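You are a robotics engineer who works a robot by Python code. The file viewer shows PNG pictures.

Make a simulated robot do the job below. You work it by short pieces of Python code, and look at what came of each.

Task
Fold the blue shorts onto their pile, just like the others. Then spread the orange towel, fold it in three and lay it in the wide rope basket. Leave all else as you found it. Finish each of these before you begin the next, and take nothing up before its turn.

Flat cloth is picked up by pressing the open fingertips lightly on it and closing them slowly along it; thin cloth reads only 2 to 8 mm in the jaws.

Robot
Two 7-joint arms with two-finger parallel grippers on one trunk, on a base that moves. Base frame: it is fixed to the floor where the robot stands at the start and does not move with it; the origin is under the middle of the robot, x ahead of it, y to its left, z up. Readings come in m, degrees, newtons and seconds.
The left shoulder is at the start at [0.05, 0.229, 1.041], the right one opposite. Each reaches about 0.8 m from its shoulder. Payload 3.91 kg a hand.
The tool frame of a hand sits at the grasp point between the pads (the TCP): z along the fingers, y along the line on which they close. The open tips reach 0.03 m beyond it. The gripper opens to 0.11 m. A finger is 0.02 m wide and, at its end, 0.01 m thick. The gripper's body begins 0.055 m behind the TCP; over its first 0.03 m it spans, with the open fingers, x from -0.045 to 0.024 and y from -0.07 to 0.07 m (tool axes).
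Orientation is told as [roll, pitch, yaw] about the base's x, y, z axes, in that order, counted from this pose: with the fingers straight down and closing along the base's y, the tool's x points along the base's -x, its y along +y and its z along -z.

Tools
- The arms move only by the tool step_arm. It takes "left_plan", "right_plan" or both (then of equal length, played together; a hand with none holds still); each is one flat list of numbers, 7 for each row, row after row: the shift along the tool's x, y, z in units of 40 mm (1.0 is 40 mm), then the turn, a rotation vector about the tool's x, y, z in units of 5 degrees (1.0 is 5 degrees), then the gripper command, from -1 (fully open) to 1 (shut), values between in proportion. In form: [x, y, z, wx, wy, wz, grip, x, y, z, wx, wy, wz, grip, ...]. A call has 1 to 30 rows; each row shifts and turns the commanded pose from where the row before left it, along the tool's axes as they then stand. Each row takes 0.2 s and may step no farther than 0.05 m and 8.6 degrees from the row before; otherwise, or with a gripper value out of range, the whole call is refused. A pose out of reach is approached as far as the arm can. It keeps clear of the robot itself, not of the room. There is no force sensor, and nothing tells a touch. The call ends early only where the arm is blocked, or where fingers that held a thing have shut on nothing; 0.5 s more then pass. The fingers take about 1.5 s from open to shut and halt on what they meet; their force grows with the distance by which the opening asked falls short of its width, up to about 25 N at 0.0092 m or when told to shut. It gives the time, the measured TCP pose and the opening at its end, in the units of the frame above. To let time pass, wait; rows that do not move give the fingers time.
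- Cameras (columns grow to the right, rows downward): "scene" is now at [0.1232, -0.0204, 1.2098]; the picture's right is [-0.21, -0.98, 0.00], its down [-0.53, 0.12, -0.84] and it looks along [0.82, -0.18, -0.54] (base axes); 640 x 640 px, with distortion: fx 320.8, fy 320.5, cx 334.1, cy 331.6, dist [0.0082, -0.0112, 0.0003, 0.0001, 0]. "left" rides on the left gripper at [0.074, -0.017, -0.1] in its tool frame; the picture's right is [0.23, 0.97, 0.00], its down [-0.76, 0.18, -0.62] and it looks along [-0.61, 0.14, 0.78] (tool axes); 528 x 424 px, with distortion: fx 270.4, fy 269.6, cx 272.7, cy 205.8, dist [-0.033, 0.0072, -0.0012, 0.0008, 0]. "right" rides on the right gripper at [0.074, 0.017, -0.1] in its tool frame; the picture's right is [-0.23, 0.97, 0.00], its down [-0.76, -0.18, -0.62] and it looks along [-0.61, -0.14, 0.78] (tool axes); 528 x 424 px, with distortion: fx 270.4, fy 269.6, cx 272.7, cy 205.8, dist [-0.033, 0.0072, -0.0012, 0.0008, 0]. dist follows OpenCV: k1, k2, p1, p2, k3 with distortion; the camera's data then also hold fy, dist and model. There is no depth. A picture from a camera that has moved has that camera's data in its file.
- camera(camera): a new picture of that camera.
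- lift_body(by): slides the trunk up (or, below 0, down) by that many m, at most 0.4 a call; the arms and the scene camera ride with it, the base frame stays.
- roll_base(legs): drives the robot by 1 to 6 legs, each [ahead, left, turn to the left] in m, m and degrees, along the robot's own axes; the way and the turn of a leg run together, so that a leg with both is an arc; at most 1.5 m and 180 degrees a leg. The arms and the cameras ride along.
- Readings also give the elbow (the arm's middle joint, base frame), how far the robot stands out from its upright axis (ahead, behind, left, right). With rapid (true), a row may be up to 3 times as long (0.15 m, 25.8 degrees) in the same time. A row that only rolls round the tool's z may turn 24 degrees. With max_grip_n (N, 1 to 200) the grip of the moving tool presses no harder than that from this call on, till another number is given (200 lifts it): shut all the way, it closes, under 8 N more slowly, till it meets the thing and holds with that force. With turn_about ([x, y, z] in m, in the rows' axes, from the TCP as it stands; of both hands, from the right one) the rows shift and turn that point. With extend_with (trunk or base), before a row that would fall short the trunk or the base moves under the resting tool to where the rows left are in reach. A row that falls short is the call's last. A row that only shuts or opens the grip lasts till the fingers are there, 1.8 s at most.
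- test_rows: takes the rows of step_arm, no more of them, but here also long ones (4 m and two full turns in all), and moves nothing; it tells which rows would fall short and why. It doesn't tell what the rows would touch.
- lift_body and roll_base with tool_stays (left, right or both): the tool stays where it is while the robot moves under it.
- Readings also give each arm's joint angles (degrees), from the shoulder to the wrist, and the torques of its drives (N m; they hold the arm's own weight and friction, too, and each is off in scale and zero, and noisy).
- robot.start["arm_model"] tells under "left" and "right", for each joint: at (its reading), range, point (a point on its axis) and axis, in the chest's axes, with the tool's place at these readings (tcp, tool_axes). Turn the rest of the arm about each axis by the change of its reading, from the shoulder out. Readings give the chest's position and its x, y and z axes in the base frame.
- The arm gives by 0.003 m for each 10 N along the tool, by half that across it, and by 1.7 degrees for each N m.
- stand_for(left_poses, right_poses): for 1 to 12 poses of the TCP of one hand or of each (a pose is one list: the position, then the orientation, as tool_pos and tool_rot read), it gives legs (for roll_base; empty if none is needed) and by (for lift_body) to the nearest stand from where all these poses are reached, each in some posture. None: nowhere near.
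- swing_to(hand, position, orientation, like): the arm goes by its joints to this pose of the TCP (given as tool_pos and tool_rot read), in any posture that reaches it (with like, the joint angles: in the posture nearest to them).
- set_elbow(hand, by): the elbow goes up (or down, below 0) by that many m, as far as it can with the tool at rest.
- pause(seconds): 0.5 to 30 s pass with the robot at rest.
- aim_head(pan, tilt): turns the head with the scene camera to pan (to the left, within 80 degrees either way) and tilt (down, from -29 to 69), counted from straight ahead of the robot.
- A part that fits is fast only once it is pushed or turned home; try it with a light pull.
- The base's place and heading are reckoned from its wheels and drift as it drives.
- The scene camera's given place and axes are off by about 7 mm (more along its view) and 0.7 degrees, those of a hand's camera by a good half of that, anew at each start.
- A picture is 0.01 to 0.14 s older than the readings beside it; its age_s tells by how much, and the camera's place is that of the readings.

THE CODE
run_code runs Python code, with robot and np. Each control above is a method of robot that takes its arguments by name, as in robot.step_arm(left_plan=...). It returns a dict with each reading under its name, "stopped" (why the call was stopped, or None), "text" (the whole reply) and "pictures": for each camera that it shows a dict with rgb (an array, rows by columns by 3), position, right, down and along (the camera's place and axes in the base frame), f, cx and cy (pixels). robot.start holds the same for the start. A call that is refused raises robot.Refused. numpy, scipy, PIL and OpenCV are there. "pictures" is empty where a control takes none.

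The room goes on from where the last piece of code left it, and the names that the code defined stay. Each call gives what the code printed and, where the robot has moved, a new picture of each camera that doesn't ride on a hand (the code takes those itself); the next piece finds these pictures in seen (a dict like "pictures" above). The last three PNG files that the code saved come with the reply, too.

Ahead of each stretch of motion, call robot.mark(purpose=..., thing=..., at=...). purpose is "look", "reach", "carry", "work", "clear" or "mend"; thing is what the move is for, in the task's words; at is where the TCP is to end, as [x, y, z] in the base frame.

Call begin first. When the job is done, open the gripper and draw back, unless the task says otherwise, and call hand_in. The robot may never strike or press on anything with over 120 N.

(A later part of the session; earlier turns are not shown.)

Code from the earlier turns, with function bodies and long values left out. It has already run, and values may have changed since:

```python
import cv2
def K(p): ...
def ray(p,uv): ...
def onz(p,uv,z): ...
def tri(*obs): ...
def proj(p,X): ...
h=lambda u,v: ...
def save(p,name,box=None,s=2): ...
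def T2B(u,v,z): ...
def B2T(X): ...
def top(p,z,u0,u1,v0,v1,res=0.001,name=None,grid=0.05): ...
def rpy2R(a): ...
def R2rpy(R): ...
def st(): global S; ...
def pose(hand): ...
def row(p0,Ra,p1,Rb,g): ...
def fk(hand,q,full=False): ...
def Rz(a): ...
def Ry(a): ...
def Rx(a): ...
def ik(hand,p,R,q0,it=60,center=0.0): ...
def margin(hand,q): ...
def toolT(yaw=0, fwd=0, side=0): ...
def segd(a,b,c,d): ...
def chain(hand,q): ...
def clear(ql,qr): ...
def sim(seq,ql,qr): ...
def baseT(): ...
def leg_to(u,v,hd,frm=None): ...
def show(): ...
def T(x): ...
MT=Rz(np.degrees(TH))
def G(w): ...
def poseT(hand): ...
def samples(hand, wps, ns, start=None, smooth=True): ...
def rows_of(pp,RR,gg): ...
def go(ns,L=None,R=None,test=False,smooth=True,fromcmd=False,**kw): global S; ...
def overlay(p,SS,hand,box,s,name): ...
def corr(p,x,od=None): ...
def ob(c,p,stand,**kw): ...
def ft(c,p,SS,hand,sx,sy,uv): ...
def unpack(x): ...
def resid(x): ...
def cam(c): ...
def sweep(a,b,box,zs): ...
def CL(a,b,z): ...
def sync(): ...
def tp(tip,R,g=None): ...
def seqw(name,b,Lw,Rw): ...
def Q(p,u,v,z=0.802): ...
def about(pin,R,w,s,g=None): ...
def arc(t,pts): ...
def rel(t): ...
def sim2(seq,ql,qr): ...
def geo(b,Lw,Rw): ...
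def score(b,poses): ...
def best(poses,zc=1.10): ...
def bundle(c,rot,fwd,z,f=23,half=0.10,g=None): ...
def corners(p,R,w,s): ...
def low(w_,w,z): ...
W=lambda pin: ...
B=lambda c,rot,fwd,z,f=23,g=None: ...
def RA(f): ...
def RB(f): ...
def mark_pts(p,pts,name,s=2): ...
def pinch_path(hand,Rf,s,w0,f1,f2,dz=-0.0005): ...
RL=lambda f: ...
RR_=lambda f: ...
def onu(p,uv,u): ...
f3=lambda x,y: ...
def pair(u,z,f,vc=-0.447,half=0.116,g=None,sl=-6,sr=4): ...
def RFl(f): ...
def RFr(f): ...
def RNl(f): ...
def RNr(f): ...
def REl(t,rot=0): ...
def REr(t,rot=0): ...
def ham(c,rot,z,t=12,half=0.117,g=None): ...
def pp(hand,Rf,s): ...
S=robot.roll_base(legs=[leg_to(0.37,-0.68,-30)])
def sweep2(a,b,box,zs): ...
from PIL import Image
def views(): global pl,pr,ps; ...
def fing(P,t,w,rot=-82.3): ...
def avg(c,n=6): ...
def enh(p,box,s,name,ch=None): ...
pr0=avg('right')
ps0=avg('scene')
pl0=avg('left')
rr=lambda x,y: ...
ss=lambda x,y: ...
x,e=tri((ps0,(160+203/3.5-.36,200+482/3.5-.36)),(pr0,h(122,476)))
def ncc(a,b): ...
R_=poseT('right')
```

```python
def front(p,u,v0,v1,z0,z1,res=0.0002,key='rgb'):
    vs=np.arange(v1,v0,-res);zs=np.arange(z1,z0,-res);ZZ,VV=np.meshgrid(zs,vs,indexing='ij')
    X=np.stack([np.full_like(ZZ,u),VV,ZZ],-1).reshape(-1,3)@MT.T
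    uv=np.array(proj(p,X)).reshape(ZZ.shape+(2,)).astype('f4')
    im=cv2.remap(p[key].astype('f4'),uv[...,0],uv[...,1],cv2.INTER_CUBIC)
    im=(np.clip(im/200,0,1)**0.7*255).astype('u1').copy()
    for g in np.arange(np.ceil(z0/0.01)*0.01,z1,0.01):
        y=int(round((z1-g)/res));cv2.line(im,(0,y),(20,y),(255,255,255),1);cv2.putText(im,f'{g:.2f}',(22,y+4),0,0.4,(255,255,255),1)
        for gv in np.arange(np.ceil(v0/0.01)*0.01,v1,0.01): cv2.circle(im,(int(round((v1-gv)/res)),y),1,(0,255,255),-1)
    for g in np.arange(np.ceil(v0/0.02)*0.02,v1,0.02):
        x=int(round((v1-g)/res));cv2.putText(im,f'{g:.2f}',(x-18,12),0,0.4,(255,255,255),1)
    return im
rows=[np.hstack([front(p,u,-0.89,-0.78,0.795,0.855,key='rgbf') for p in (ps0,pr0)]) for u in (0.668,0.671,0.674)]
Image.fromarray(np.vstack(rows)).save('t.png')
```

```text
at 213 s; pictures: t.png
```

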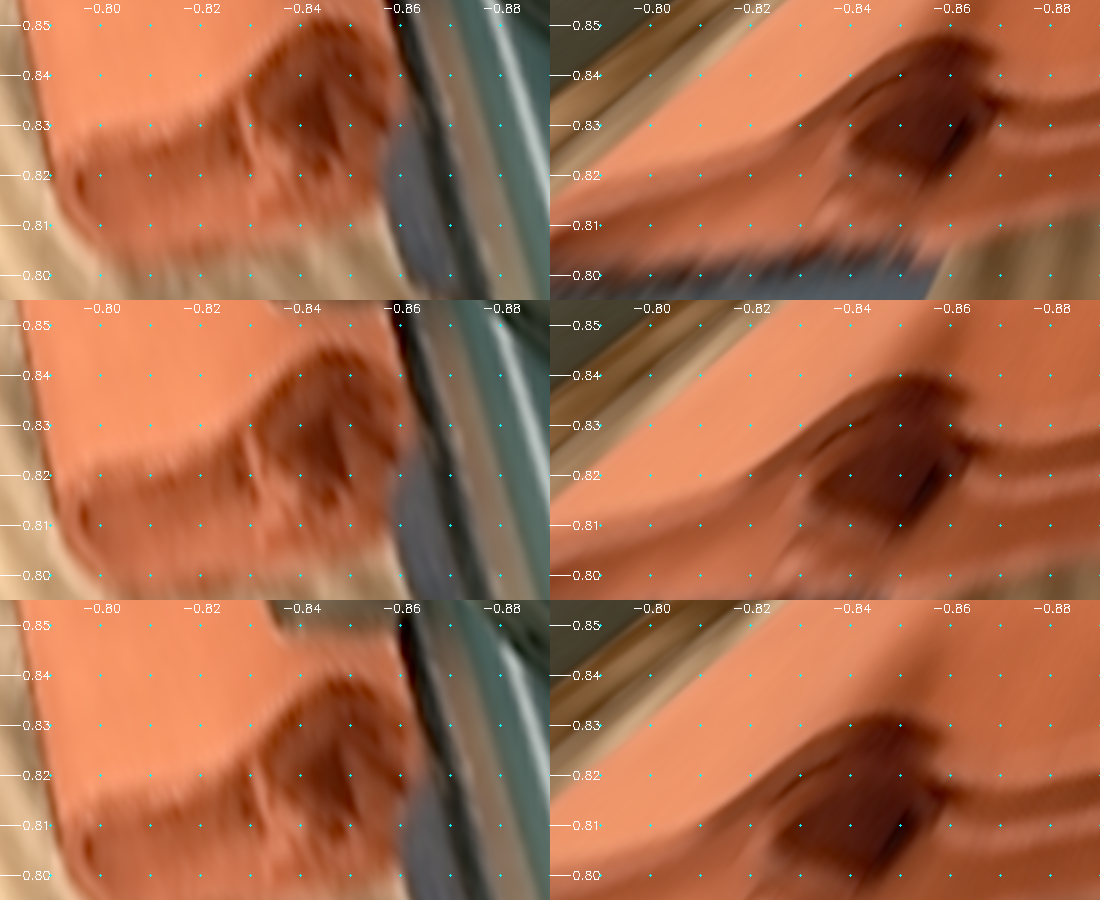

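```python
rows=[]
for z in (0.845,0.853,0.861):
    rows.append(np.hstack([top(p,z,0.585,0.645,-0.90,-0.76,0.0003,grid=0.01) for p in (ps0,pr0)]))
Image.fromarray(np.vstack(rows)).save('t.png')
p_,R_=poseT('right')
def tool_pt(uv,x=0.01):
    o,d=ray(pr0,uv);o=R_.T@(B2T(o)-p_);d=R_.T@(MT.T@d);s=(x-o[0])/d[0];return o+s*d
for nm,uv in (('tip out',(655,290)),('step in',(672,342)),('step out',(698,344)),('root out',(759,500)),('block out',(776,502)),('block top',(776,515)),('pad root',(662,527))):
    q=tool_pt(h(*uv));print(nm,'out',round(q[1]-0.0152,4),'from tip',round(0.03-q[2],4))
```

```text
tip out out 0.0104 from tip 0.0013
step in out 0.0102 from tip 0.0253
step out out 0.015 from tip 0.0278
root out out 0.0146 from tip 0.07
block out out 0.0167 from tip 0.0708
block top out 0.016 from tip 0.073
pad root out 0.0003 from tip 0.0722
at 213 s; pictures: t.png
```

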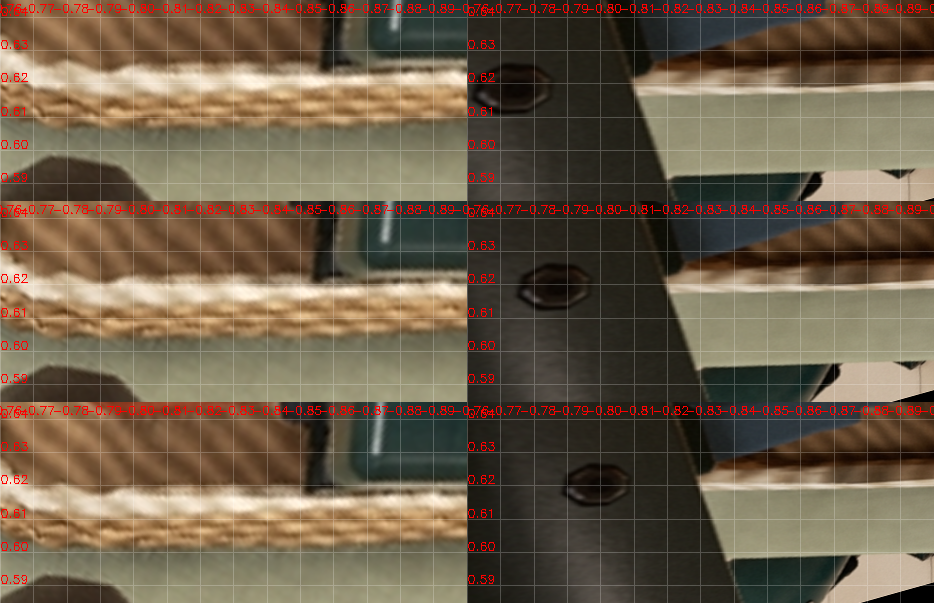

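```python
a=fing((0.6635,-0.848,0.8185),28,0.034)
robot.mark(purpose='mend',thing='orange towel',at=list(T2B(*a[0])))
l1,_=ham((0.818,-0.858),-82,0.875,10,0.144,G(0.045))
l2,_=ham((0.818,-0.82),-82,0.94,8,0.144,G(0.08))
am=fing((0.662,-0.853,0.827),22,0.033)
ok=go([3,4],L=[l1,l2],R=[am,a],fromcmd=True)
show()
pr1=avg('right');ps1=avg('scene');pl1=avg('left')
save(pl1,'l.png');save(pr1,'r.png')
save(ps1,'s.png',(160,200,460,540),3.5)
```

```text
stopped: None | t 215.4 | base [  0.3674  -0.6834 -29.1   ] chest z 1.093 head [-2.0, 42.0]
left [ 0.9659 -0.8196  0.9691] rpyT [ 8.   0.1 90.2] w 0.0797 q [105.1, 18.7, -110.5, 50.8, -62.3, 91.5, -31.9] tq [17.61, 0.89, 3.52, -0.85, 0.04, 0.04, -0.02]
right [ 0.6647 -0.8479  0.8538] rpyT [-27.8   0.1  90.1] w 0.0333 q [105.4, 15.8, -118.8, 130.9, 53.9, -62.5, 8.4] tq [10.67, 0.62, 5.12, -0.14, -0.36, -0.1, -0.03]
at 215 s; pictures: scene, l.png, r.png, s.png
```

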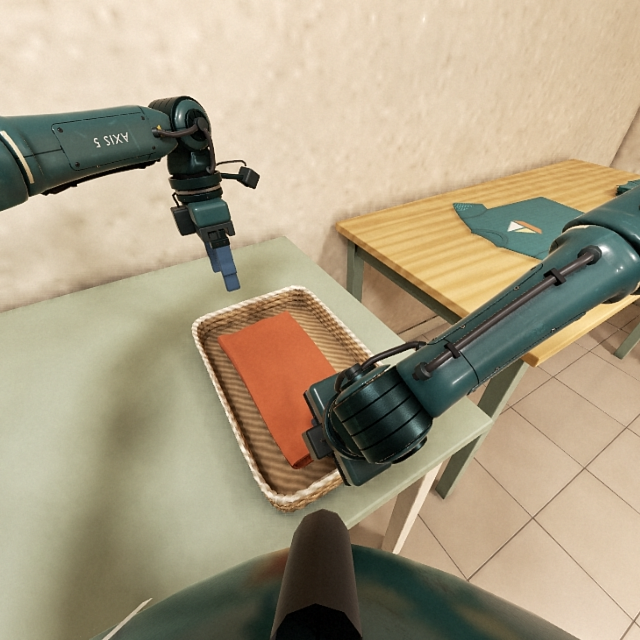

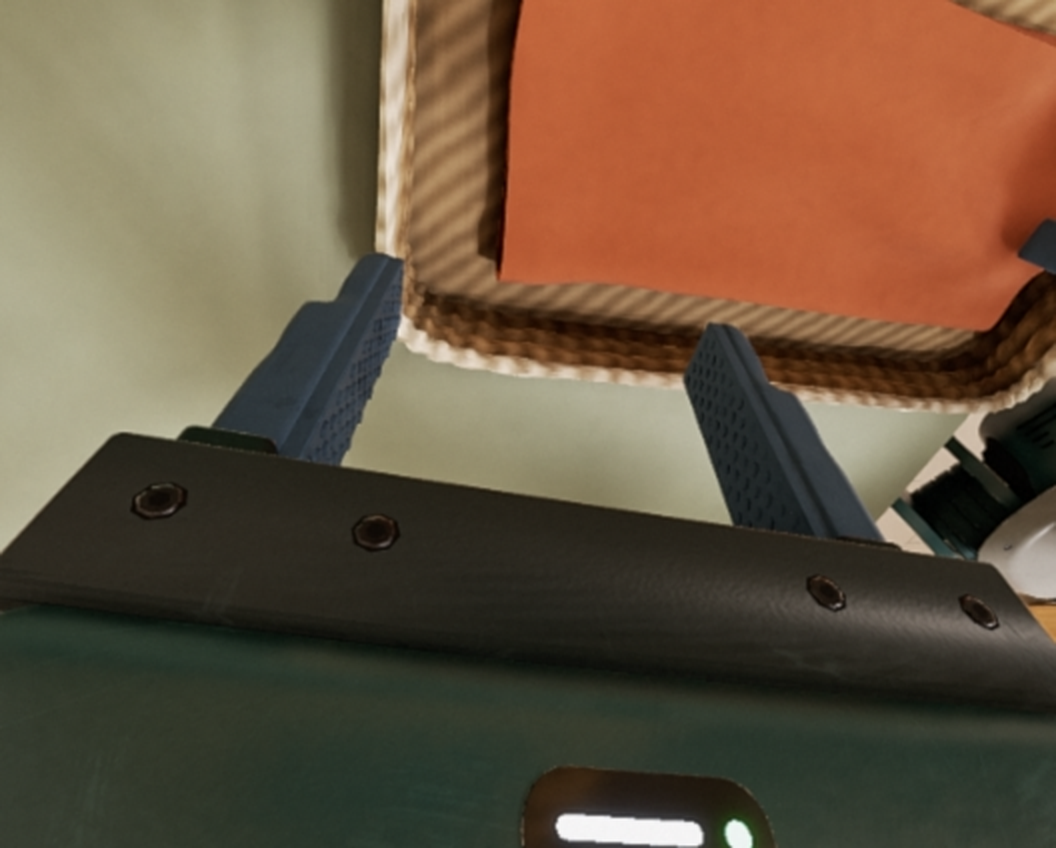

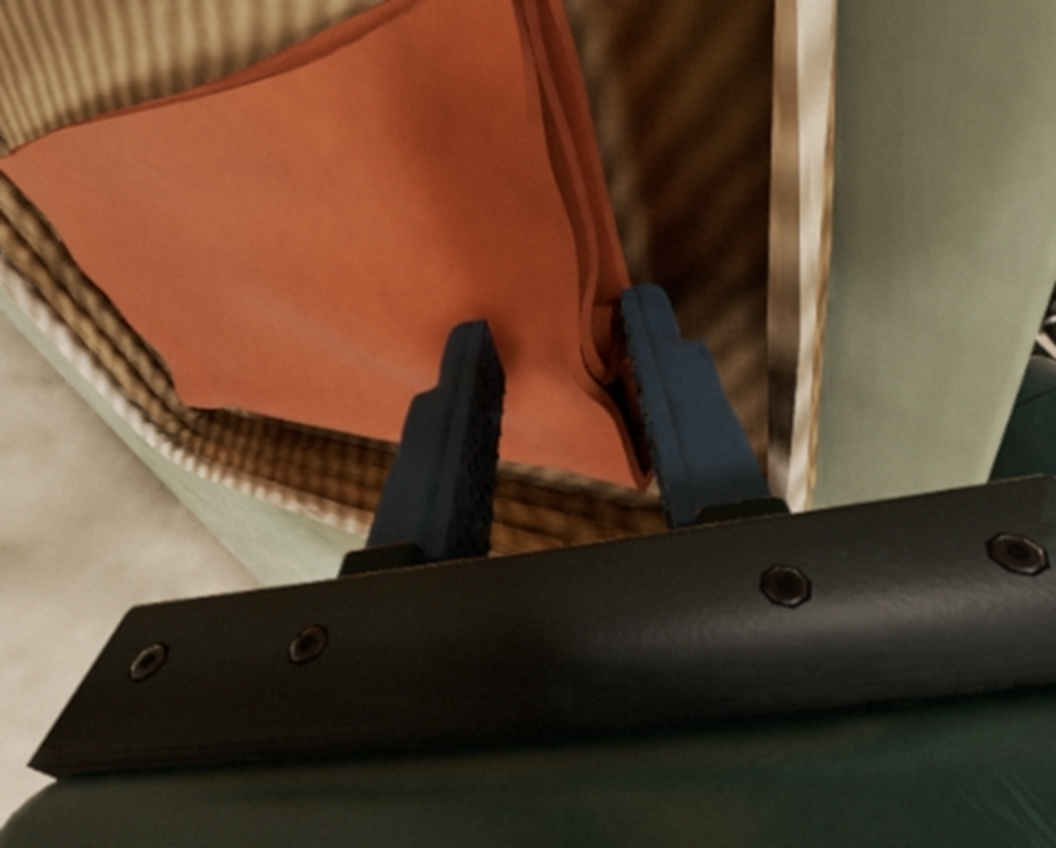

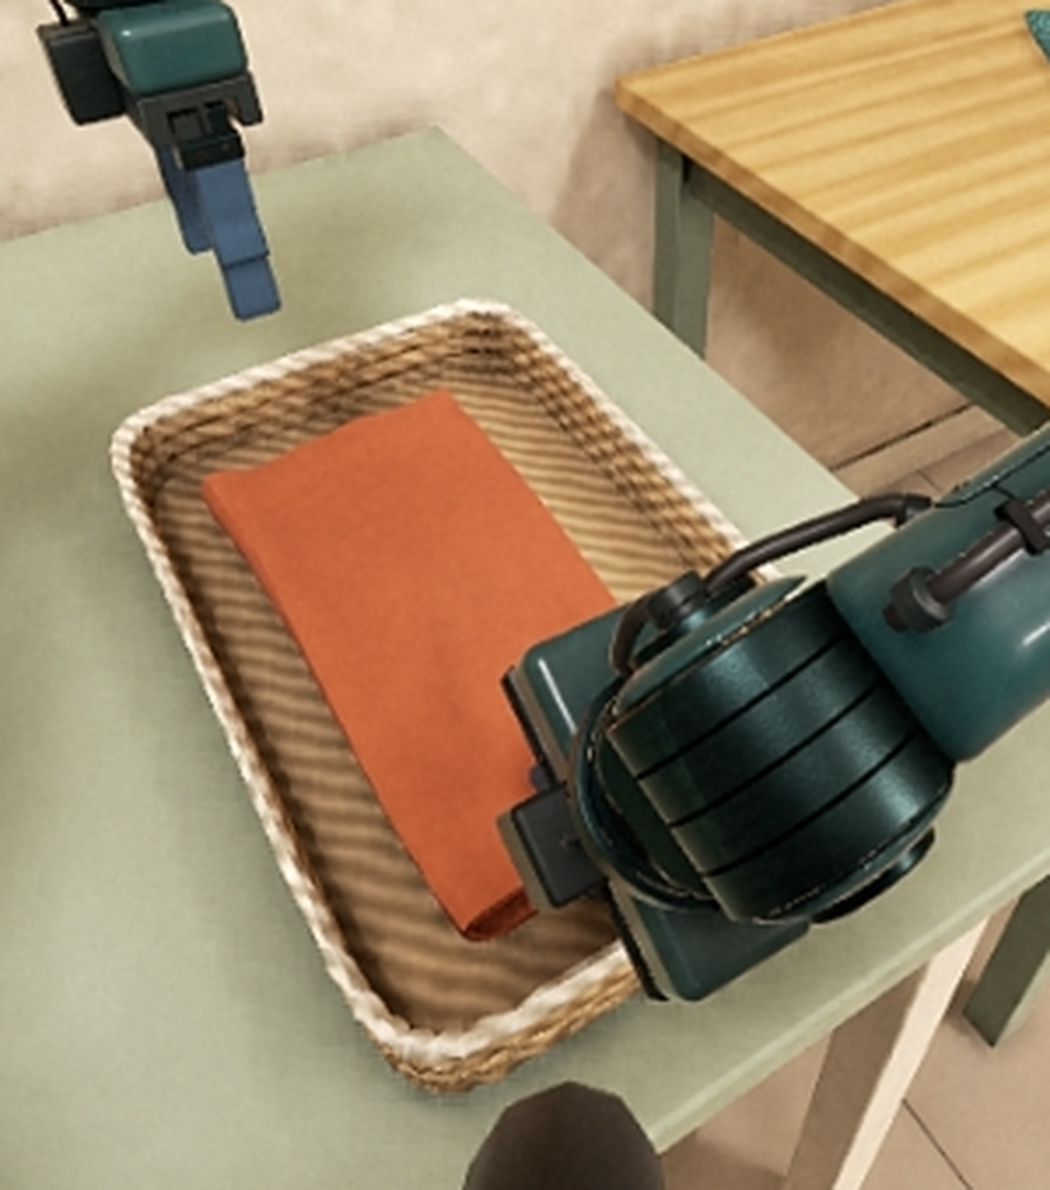

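```python
enh(pr1,(270,125,340,250),9,'r.png')
rows=[np.hstack([front(p,u,-0.89,-0.78,0.795,0.855,key='rgbf') for p in (pr0,pr1)]) for u in (0.668,0.671,0.674)]
Image.fromarray(np.vstack(rows)).save('t.png')
p_,R_=poseT('right');print(corners(p_,R_,0.0333,1),corners(p_,R_,0.0333,-1))
# floor level from the two right-camera pictures
for box in ((0.635,0.655,-0.91,-0.875),(0.80,0.86,-0.942,-0.93)):
    print([(round(float(z),3),round(ncc(top(pr0,z,*box,0.0004,grid=0),top(pr1,z,*box,0.0004,grid=0)),2)) for z in np.arange(0.796,0.82,0.002)])
```

```text
[[ 0.664  -0.838   0.8195]
 [ 0.6551 -0.838   0.8148]
 [ 0.664  -0.858   0.8195]
 [ 0.6552 -0.858   0.8149]] [[ 0.6934 -0.8379  0.835 ]
 [ 0.7023 -0.8379  0.8397]
 [ 0.6935 -0.8579  0.835 ]
 [ 0.7023 -0.8579  0.8397]]
[(0.796, 0.65), (0.798, 0.72), (0.8, 0.78), (0.802, 0.82), (0.804, 0.81), (0.806, 0.77), (0.808, 0.7), (0.81, 0.58), (0.812, 0.44), (0.814, 0.27), (0.816, 0.07), (0.818, -0.13)]
[(0.796, 0.86), (0.798, 0.97), (0.8, 0.97), (0.802, 0.86), (0.804, 0.64), (0.806, 0.35), (0.808, -0.0), (0.81, -0.27), (0.812, -0.42), (0.814, -0.39), (0.816, -0.07), (0.818, 0.26)]
at 215 s; pictures: r.png, t.png
```

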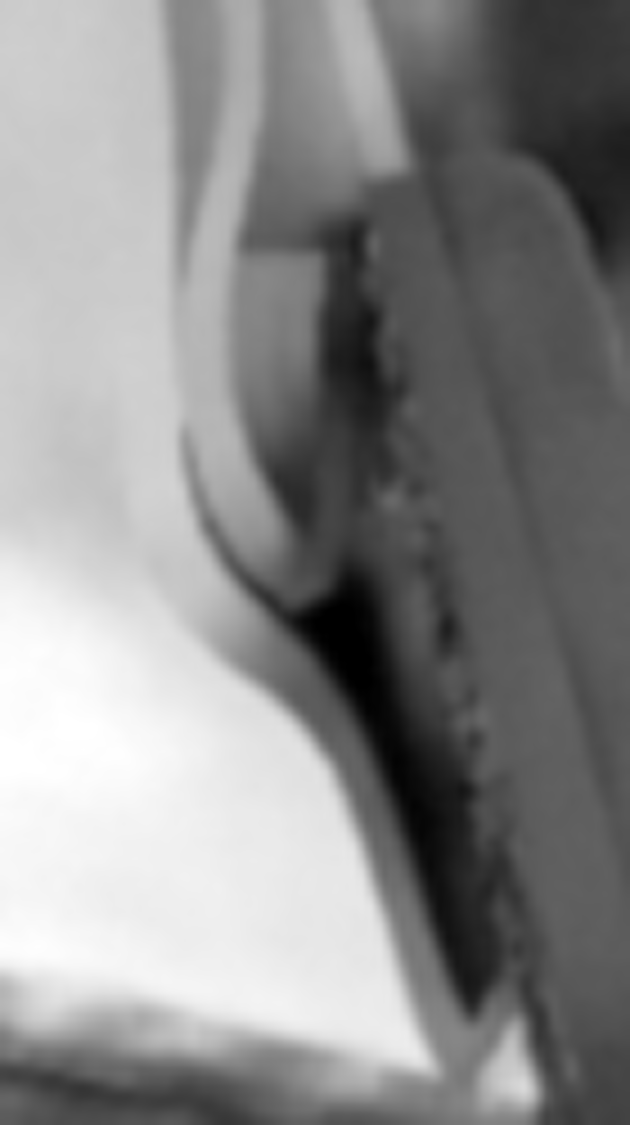

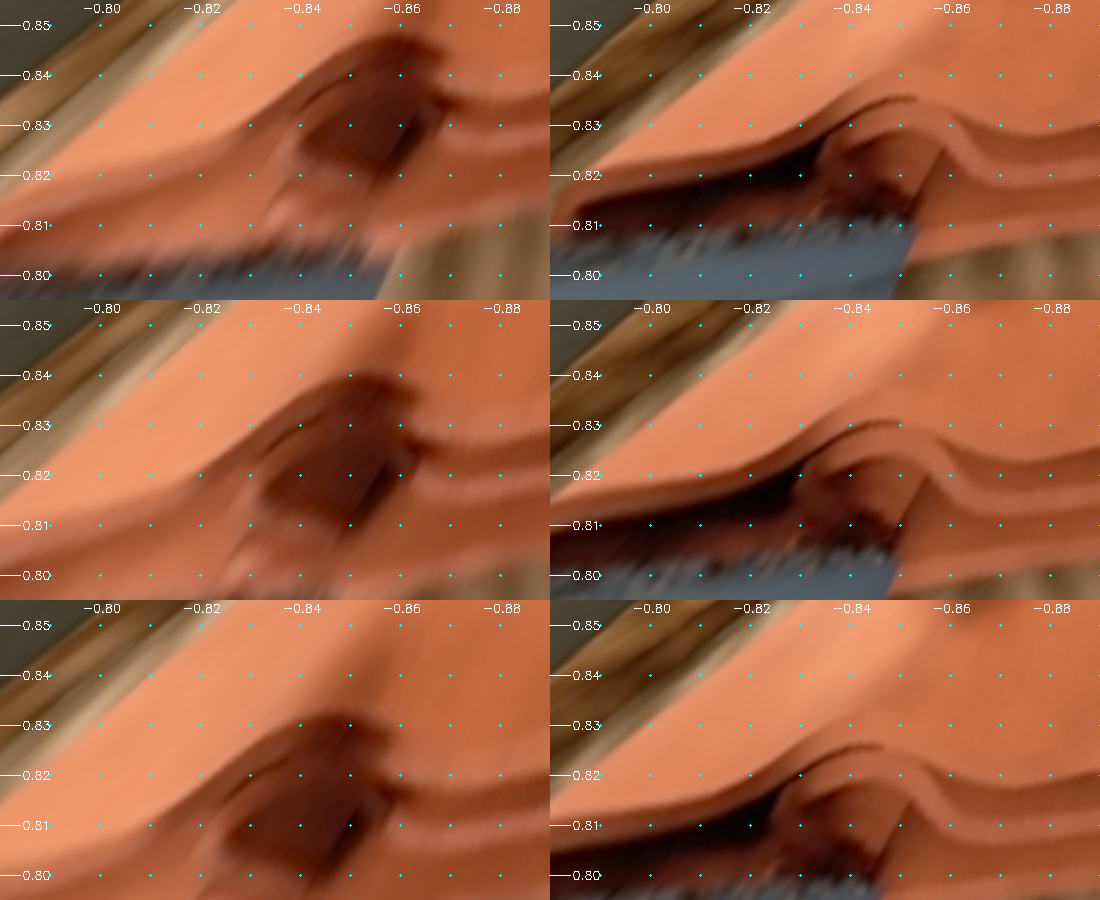

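```python
a=fing((0.666,-0.8455,0.8155),29,0.033)
b=fing((0.680,-0.845,0.8165),32,0.024)
robot.mark(purpose='mend',thing='orange towel',at=list(T2B(*b[0])))
ok=go([2,4],R=[a,b],fromcmd=True)
show()
pr2=avg('right');pl2=avg('left')
save(pr2,'r.png');enh(pr2,(255,115,340,250),8,'e.png')
p_,R_=poseT('right');print(corners(p_,R_,S['right']['opening'] if 'right' in S and 'opening' in S['right'] else 0.024,1))
```

```text
stopped: None | t 216.9 | base [  0.3674  -0.6834 -29.1   ] chest z 1.093 head [-2.0, 42.0]
left [ 0.966  -0.8196  0.9693] rpyT [ 8.   0.1 90.2] w 0.0797 q [105.0, 18.7, -110.5, 50.7, -62.3, 91.6, -31.9] tq [17.16, 0.44, 3.96, -1.08, 0.13, 0.1, -0.05]
right [ 0.6748 -0.8451  0.8488] rpyT [-31.9  -0.3  90. ] w 0.0243 q [103.2, 15.2, -119.6, 130.5, 46.9, -63.6, 11.6] tq [11.39, 1.0, 5.38, -0.04, -0.4, -0.02, -0.07]
[[ 0.6804 -0.8349  0.817 ]
 [ 0.6719 -0.8349  0.8118]
 [ 0.6804 -0.8549  0.8169]
 [ 0.6719 -0.8549  0.8117]]
at 217 s; pictures: scene, r.png, e.png
```

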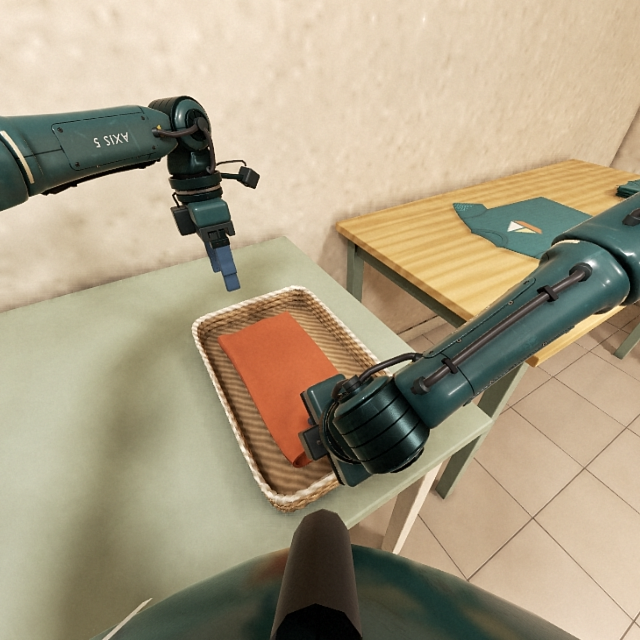

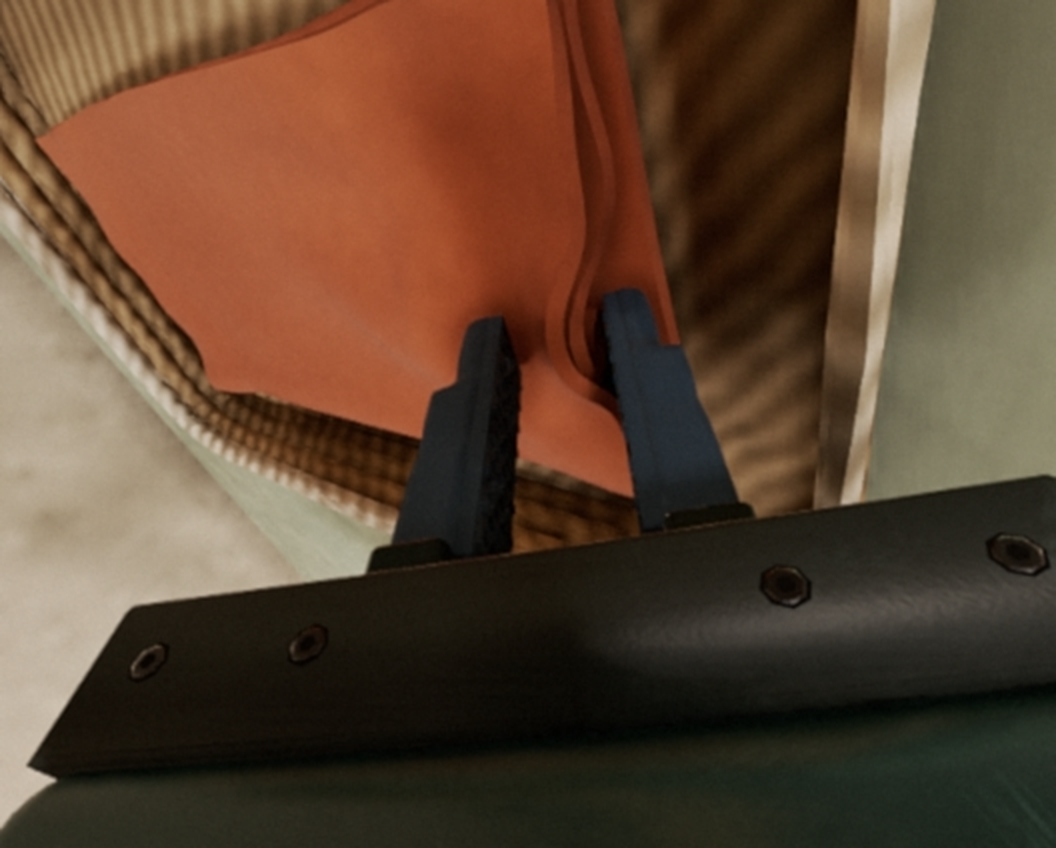

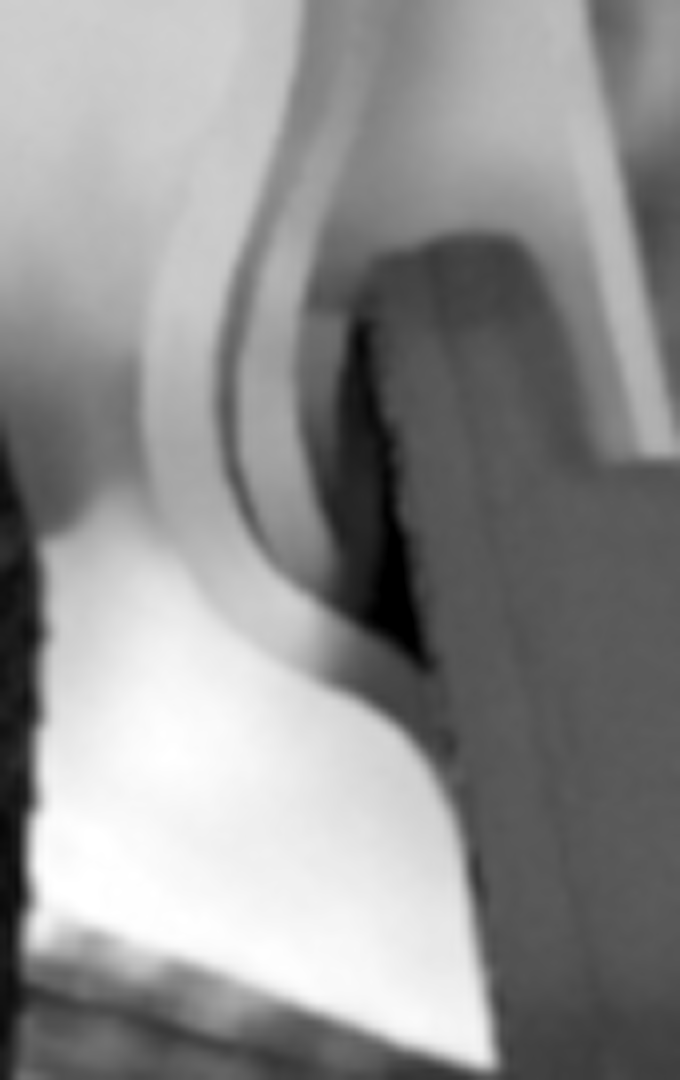

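```python
a=fing((0.6805,-0.838,0.8165),32,0.03,rot=-82.3+10)
b=fing((0.6795,-0.818,0.8165),32,0.036,rot=-82.3+14)
robot.mark(purpose='mend',thing='orange towel',at=list(T2B(*b[0])))
ok=go([3,5],R=[a,b],fromcmd=True)
show()
pr3=avg('right');pl3=avg('left')
save(pr3,'r.png');enh(pr3,(255,100,345,250),7,'e.png');save(pl3,'l.png')
```

```text
stopped: None | t 218.9 | base [  0.3674  -0.6834 -29.1   ] chest z 1.093 head [-2.0, 42.0]
left [ 0.9661 -0.8195  0.9693] rpyT [ 8.   0.1 90.2] w 0.0797 q [105.0, 18.7, -110.5, 50.7, -62.3, 91.6, -31.9] tq [17.33, 0.23, 3.63, -1.02, 0.21, 0.09, -0.06]
right [ 0.6793 -0.8178  0.8519] rpyT [-32.2   0.1 103.7] w 0.0342 q [104.5, 13.7, -119.7, 129.2, 47.0, -55.6, 0.8] tq [10.6, 0.62, 5.56, -0.2, -0.49, -0.07, 0.02]
at 219 s; pictures: scene, r.png, e.png, l.png
```

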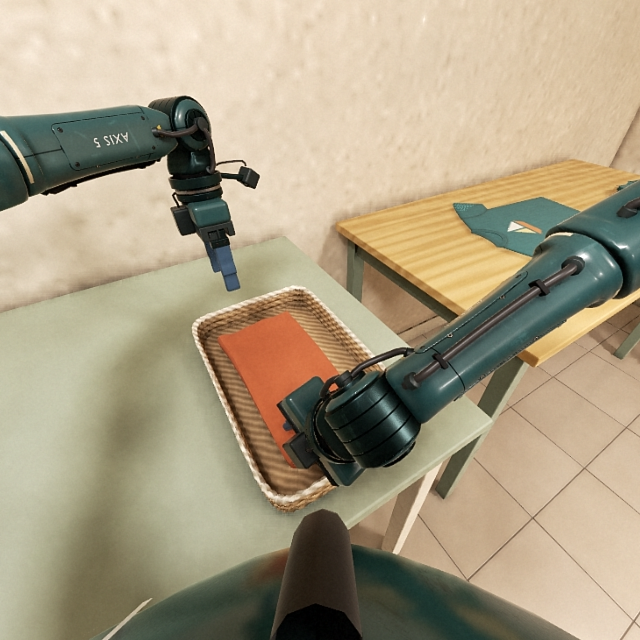

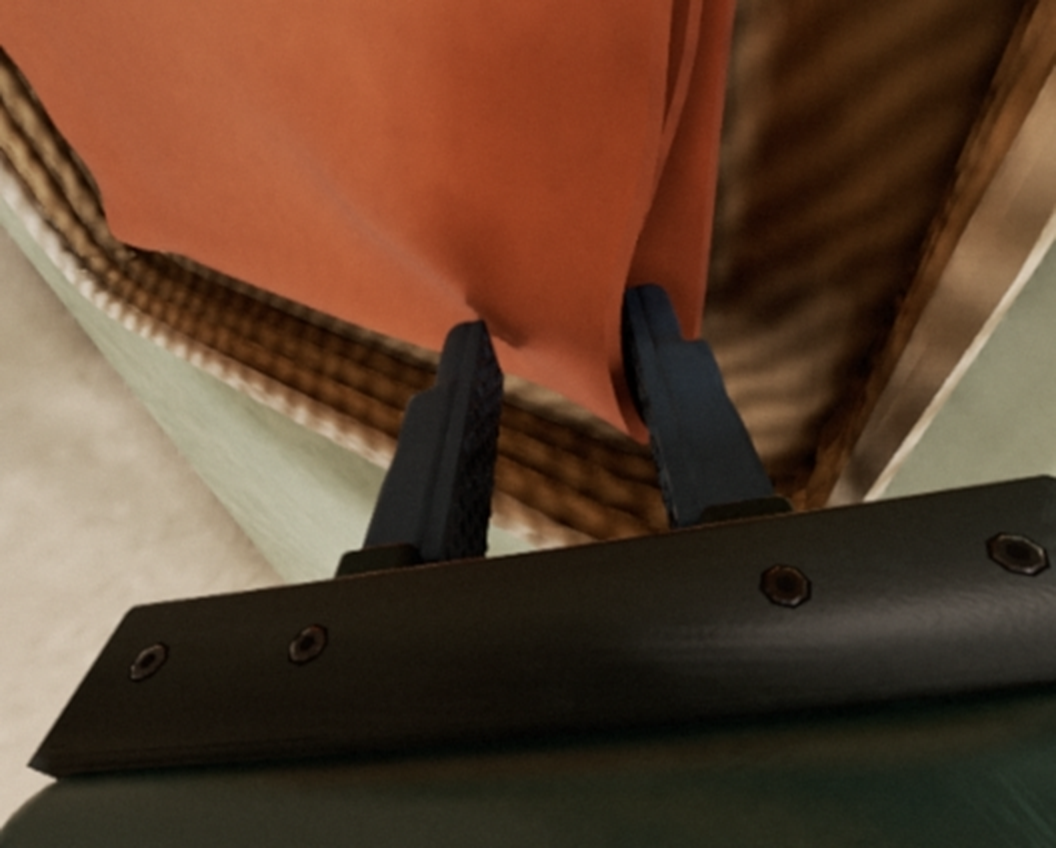

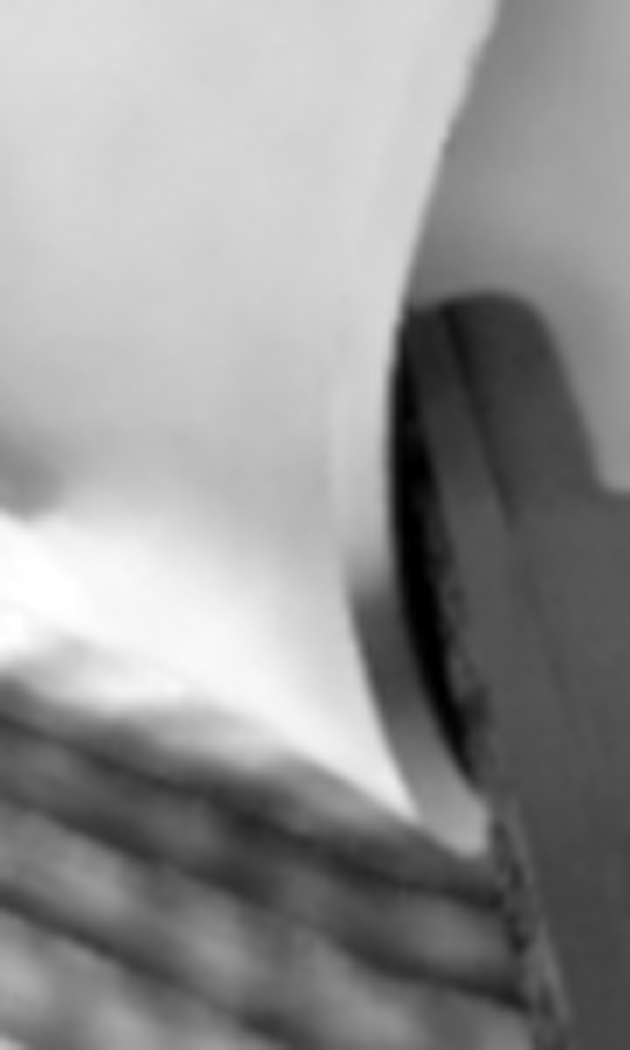

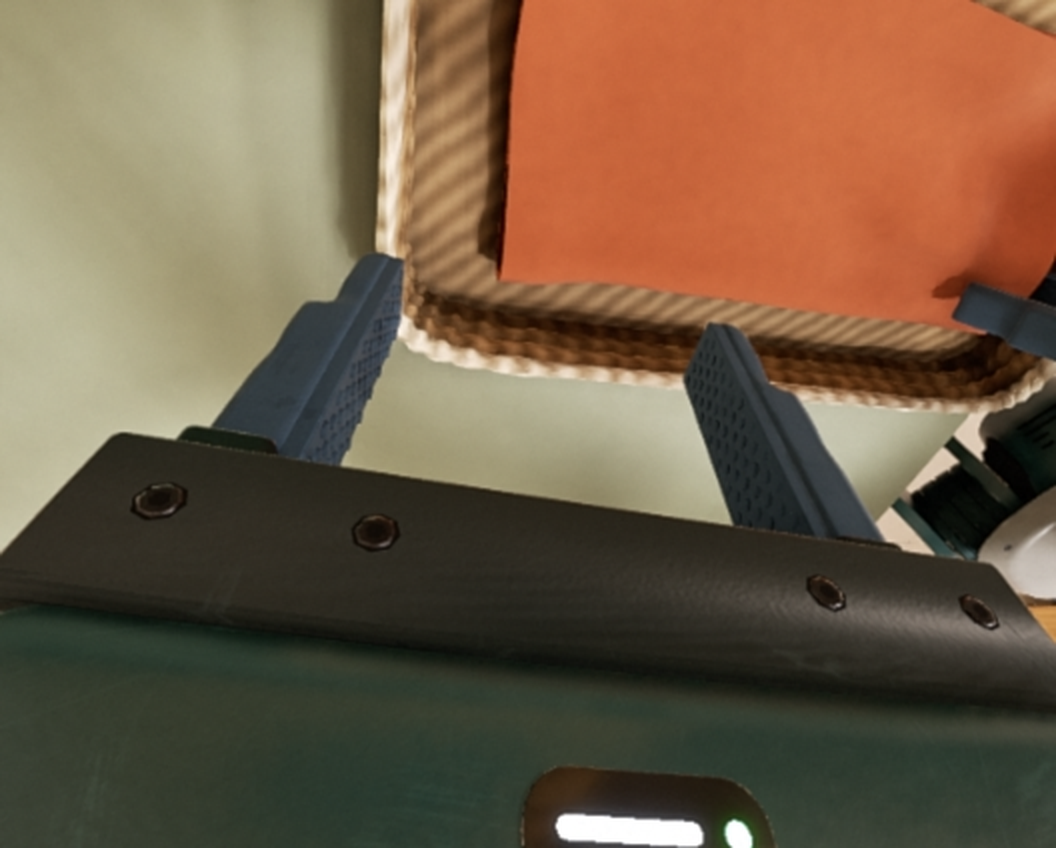

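```python
a=fing((0.673,-0.813,0.817),30,0.038,rot=-82.3+12)
b=fing((0.660,-0.815,0.824),26,0.045,rot=-82.3+6)
c_=fing((0.655,-0.822,0.850),30,0.06,rot=-82.3+2)
robot.mark(purpose='clear',thing='orange towel',at=list(T2B(*c_[0])))
ok=go([2,3,3],R=[a,b,c_],fromcmd=True)
show()
pr4=avg('right');pl4=avg('left');ps4=avg('scene')
save(pr4,'r.png');enh(pr4,(230,40,345,230),6,'e.png');save(ps4,'s.png',(160,200,460,540),3.5)
```

```text
stopped: None | t 221.0 | base [  0.3674  -0.6834 -29.1   ] chest z 1.0935 head [-2.0, 42.0]
left [ 0.9661 -0.8194  0.9691] rpyT [ 8.   0.1 90.3] w 0.0797 q [105.0, 18.7, -110.5, 50.7, -62.3, 91.5, -31.9] tq [16.95, 0.98, 3.33, -0.82, 0.18, 0.1, -0.01]
right [ 0.6664 -0.821   0.8917] rpyT [-29.8   0.1  92. ] w 0.0602 q [110.2, 12.5, -113.6, 131.9, 59.5, -63.8, 8.9] tq [10.65, 1.87, 5.51, -0.63, -0.58, -0.13, 0.05]
at 221 s; pictures: scene, r.png, e.png, s.png
```

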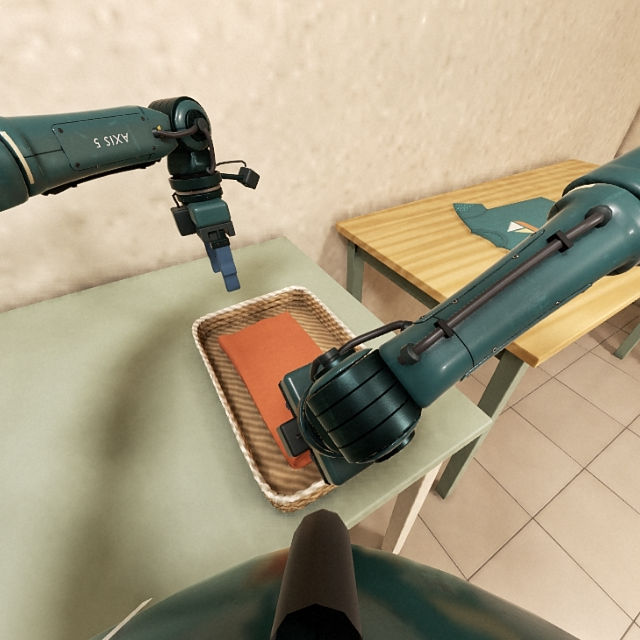

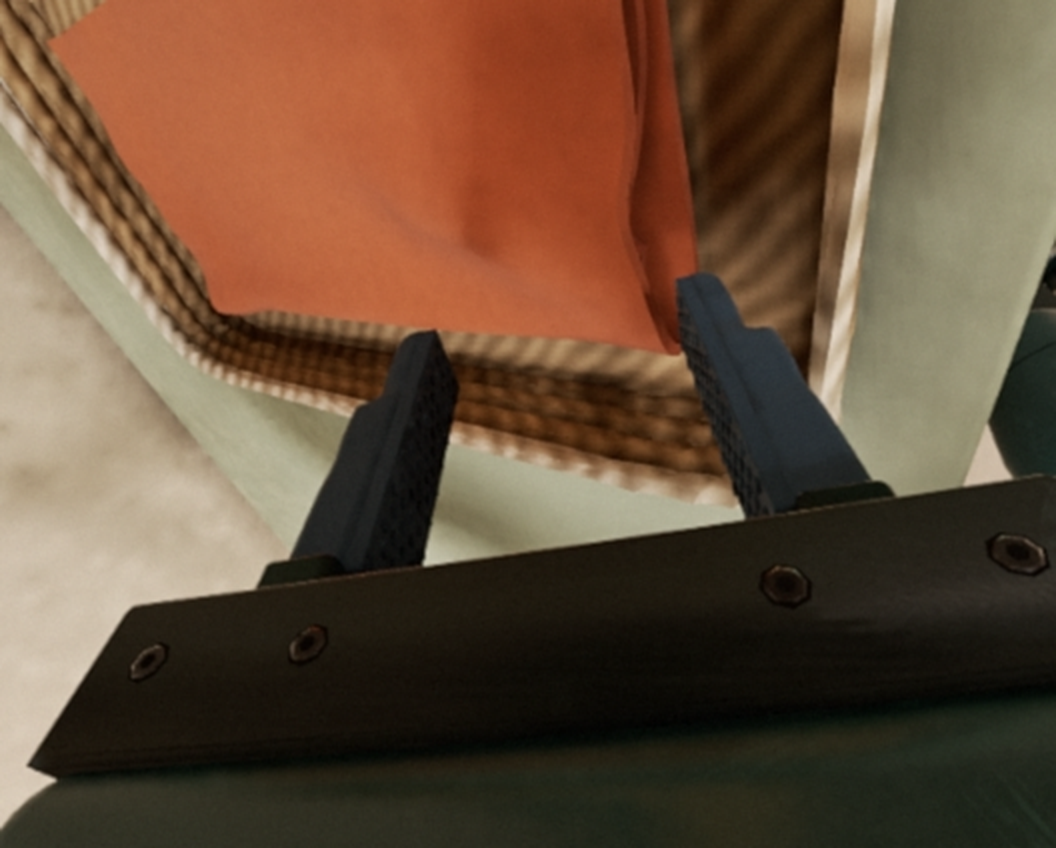

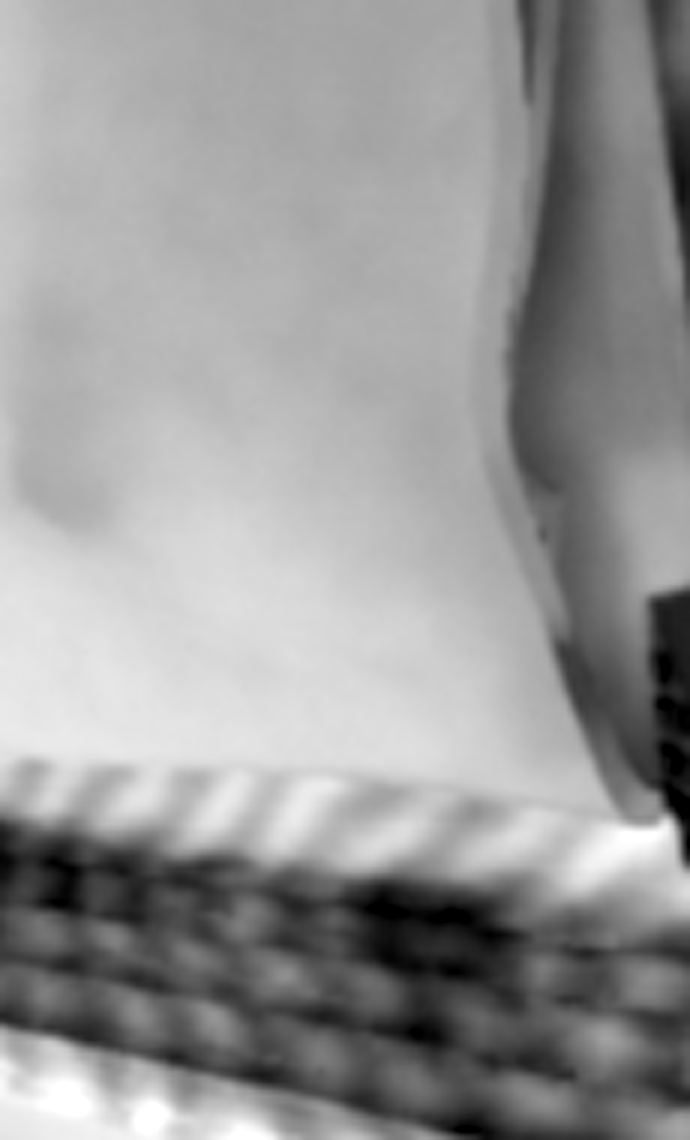

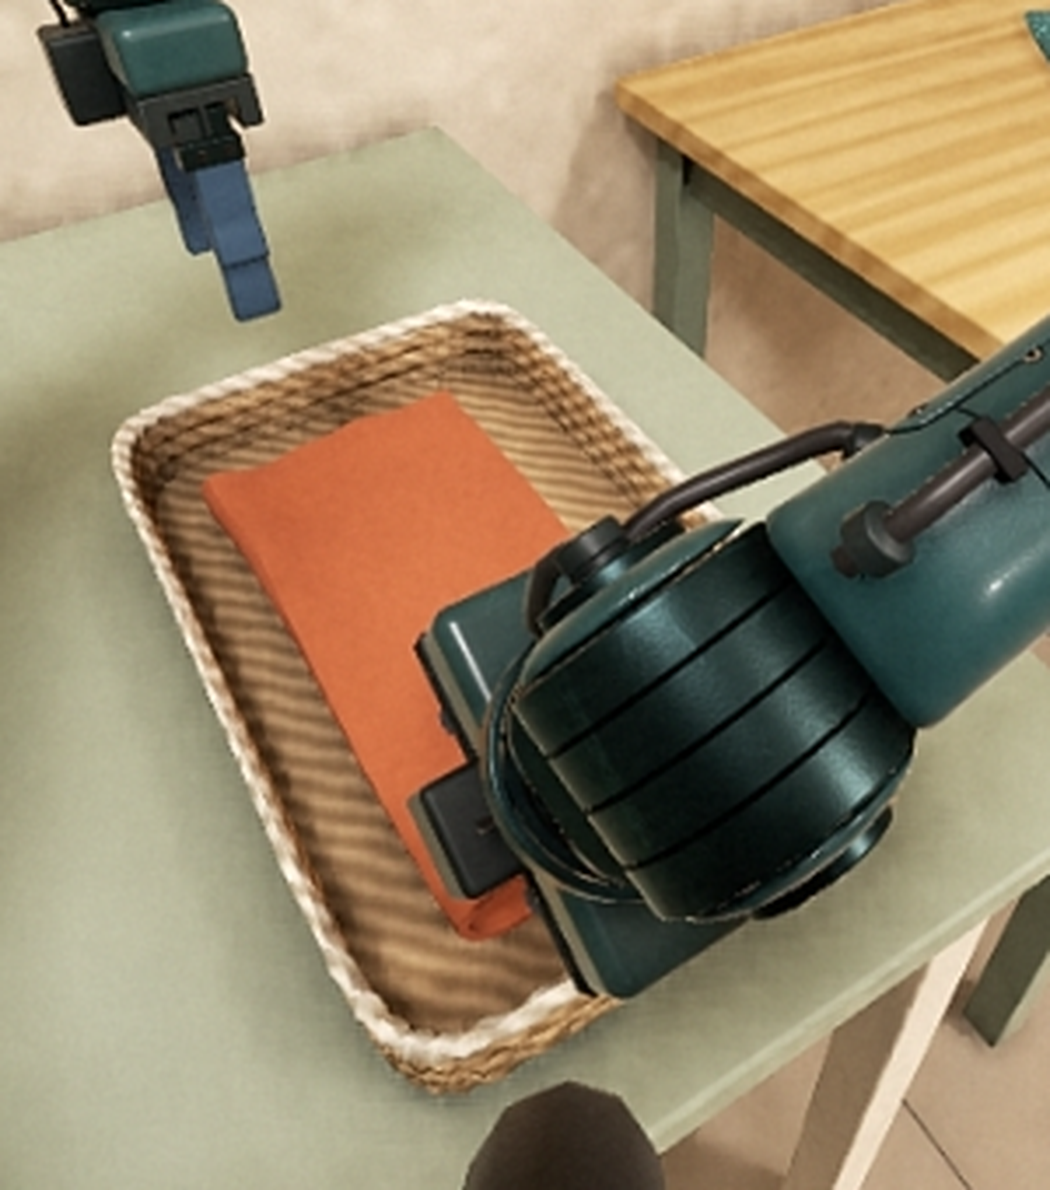

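```python
rows=[np.hstack([front(p,u,-0.89,-0.78,0.795,0.855,key='rgbf') for p in (ps4,pr4)]) for u in (0.672,0.678,0.684)]
Image.fromarray(np.vstack(rows)).save('t.png')
def shade(p,z,box,res,rng=None):
    q=dict(p);q['rgb']=p['rgbf'];im=top(q,z,*box,res,grid=0).astype('f4');g=im[...,0]*0.6+im[...,1]*0.4
    m=(im[...,0]>1.7*im[...,1]);lo,hi=np.percentile(g[m],[1,99.5]) if rng is None else rng
    g=(np.clip((g-lo)/(hi-lo),0,1)*255).astype('u1');g=np.dstack([g]*3)
    u0,u1,v0,v1=box
    for u in np.arange(np.ceil(u0/.02)*.02,u1,.02):
        y=int(round((u1-u)/res));cv2.putText(g,f'{u:.2f}',(0,y+4),0,0.4,(255,0,0),1)
        for v in np.arange(np.ceil(v0/.02)*.02,v1,.02): cv2.circle(g,(int(round((v1-v)/res)),y),1,(0,255,255),-1)
    for v in np.arange(np.ceil(v0/.02)*.02,v1,.02): cv2.putText(g,f'{v:.2f}',(int(round((v1-v)/res))-18,12),0,0.38,(255,0,0),1)
    return g
box=(0.65,0.90,-0.93,-0.77)
Image.fromarray(np.hstack([shade(p,0.818,box,0.0004) for p in (pr1,pr4,pl4)])).save('e.png')
```

```text
at 221 s; pictures: t.png, e.png
```

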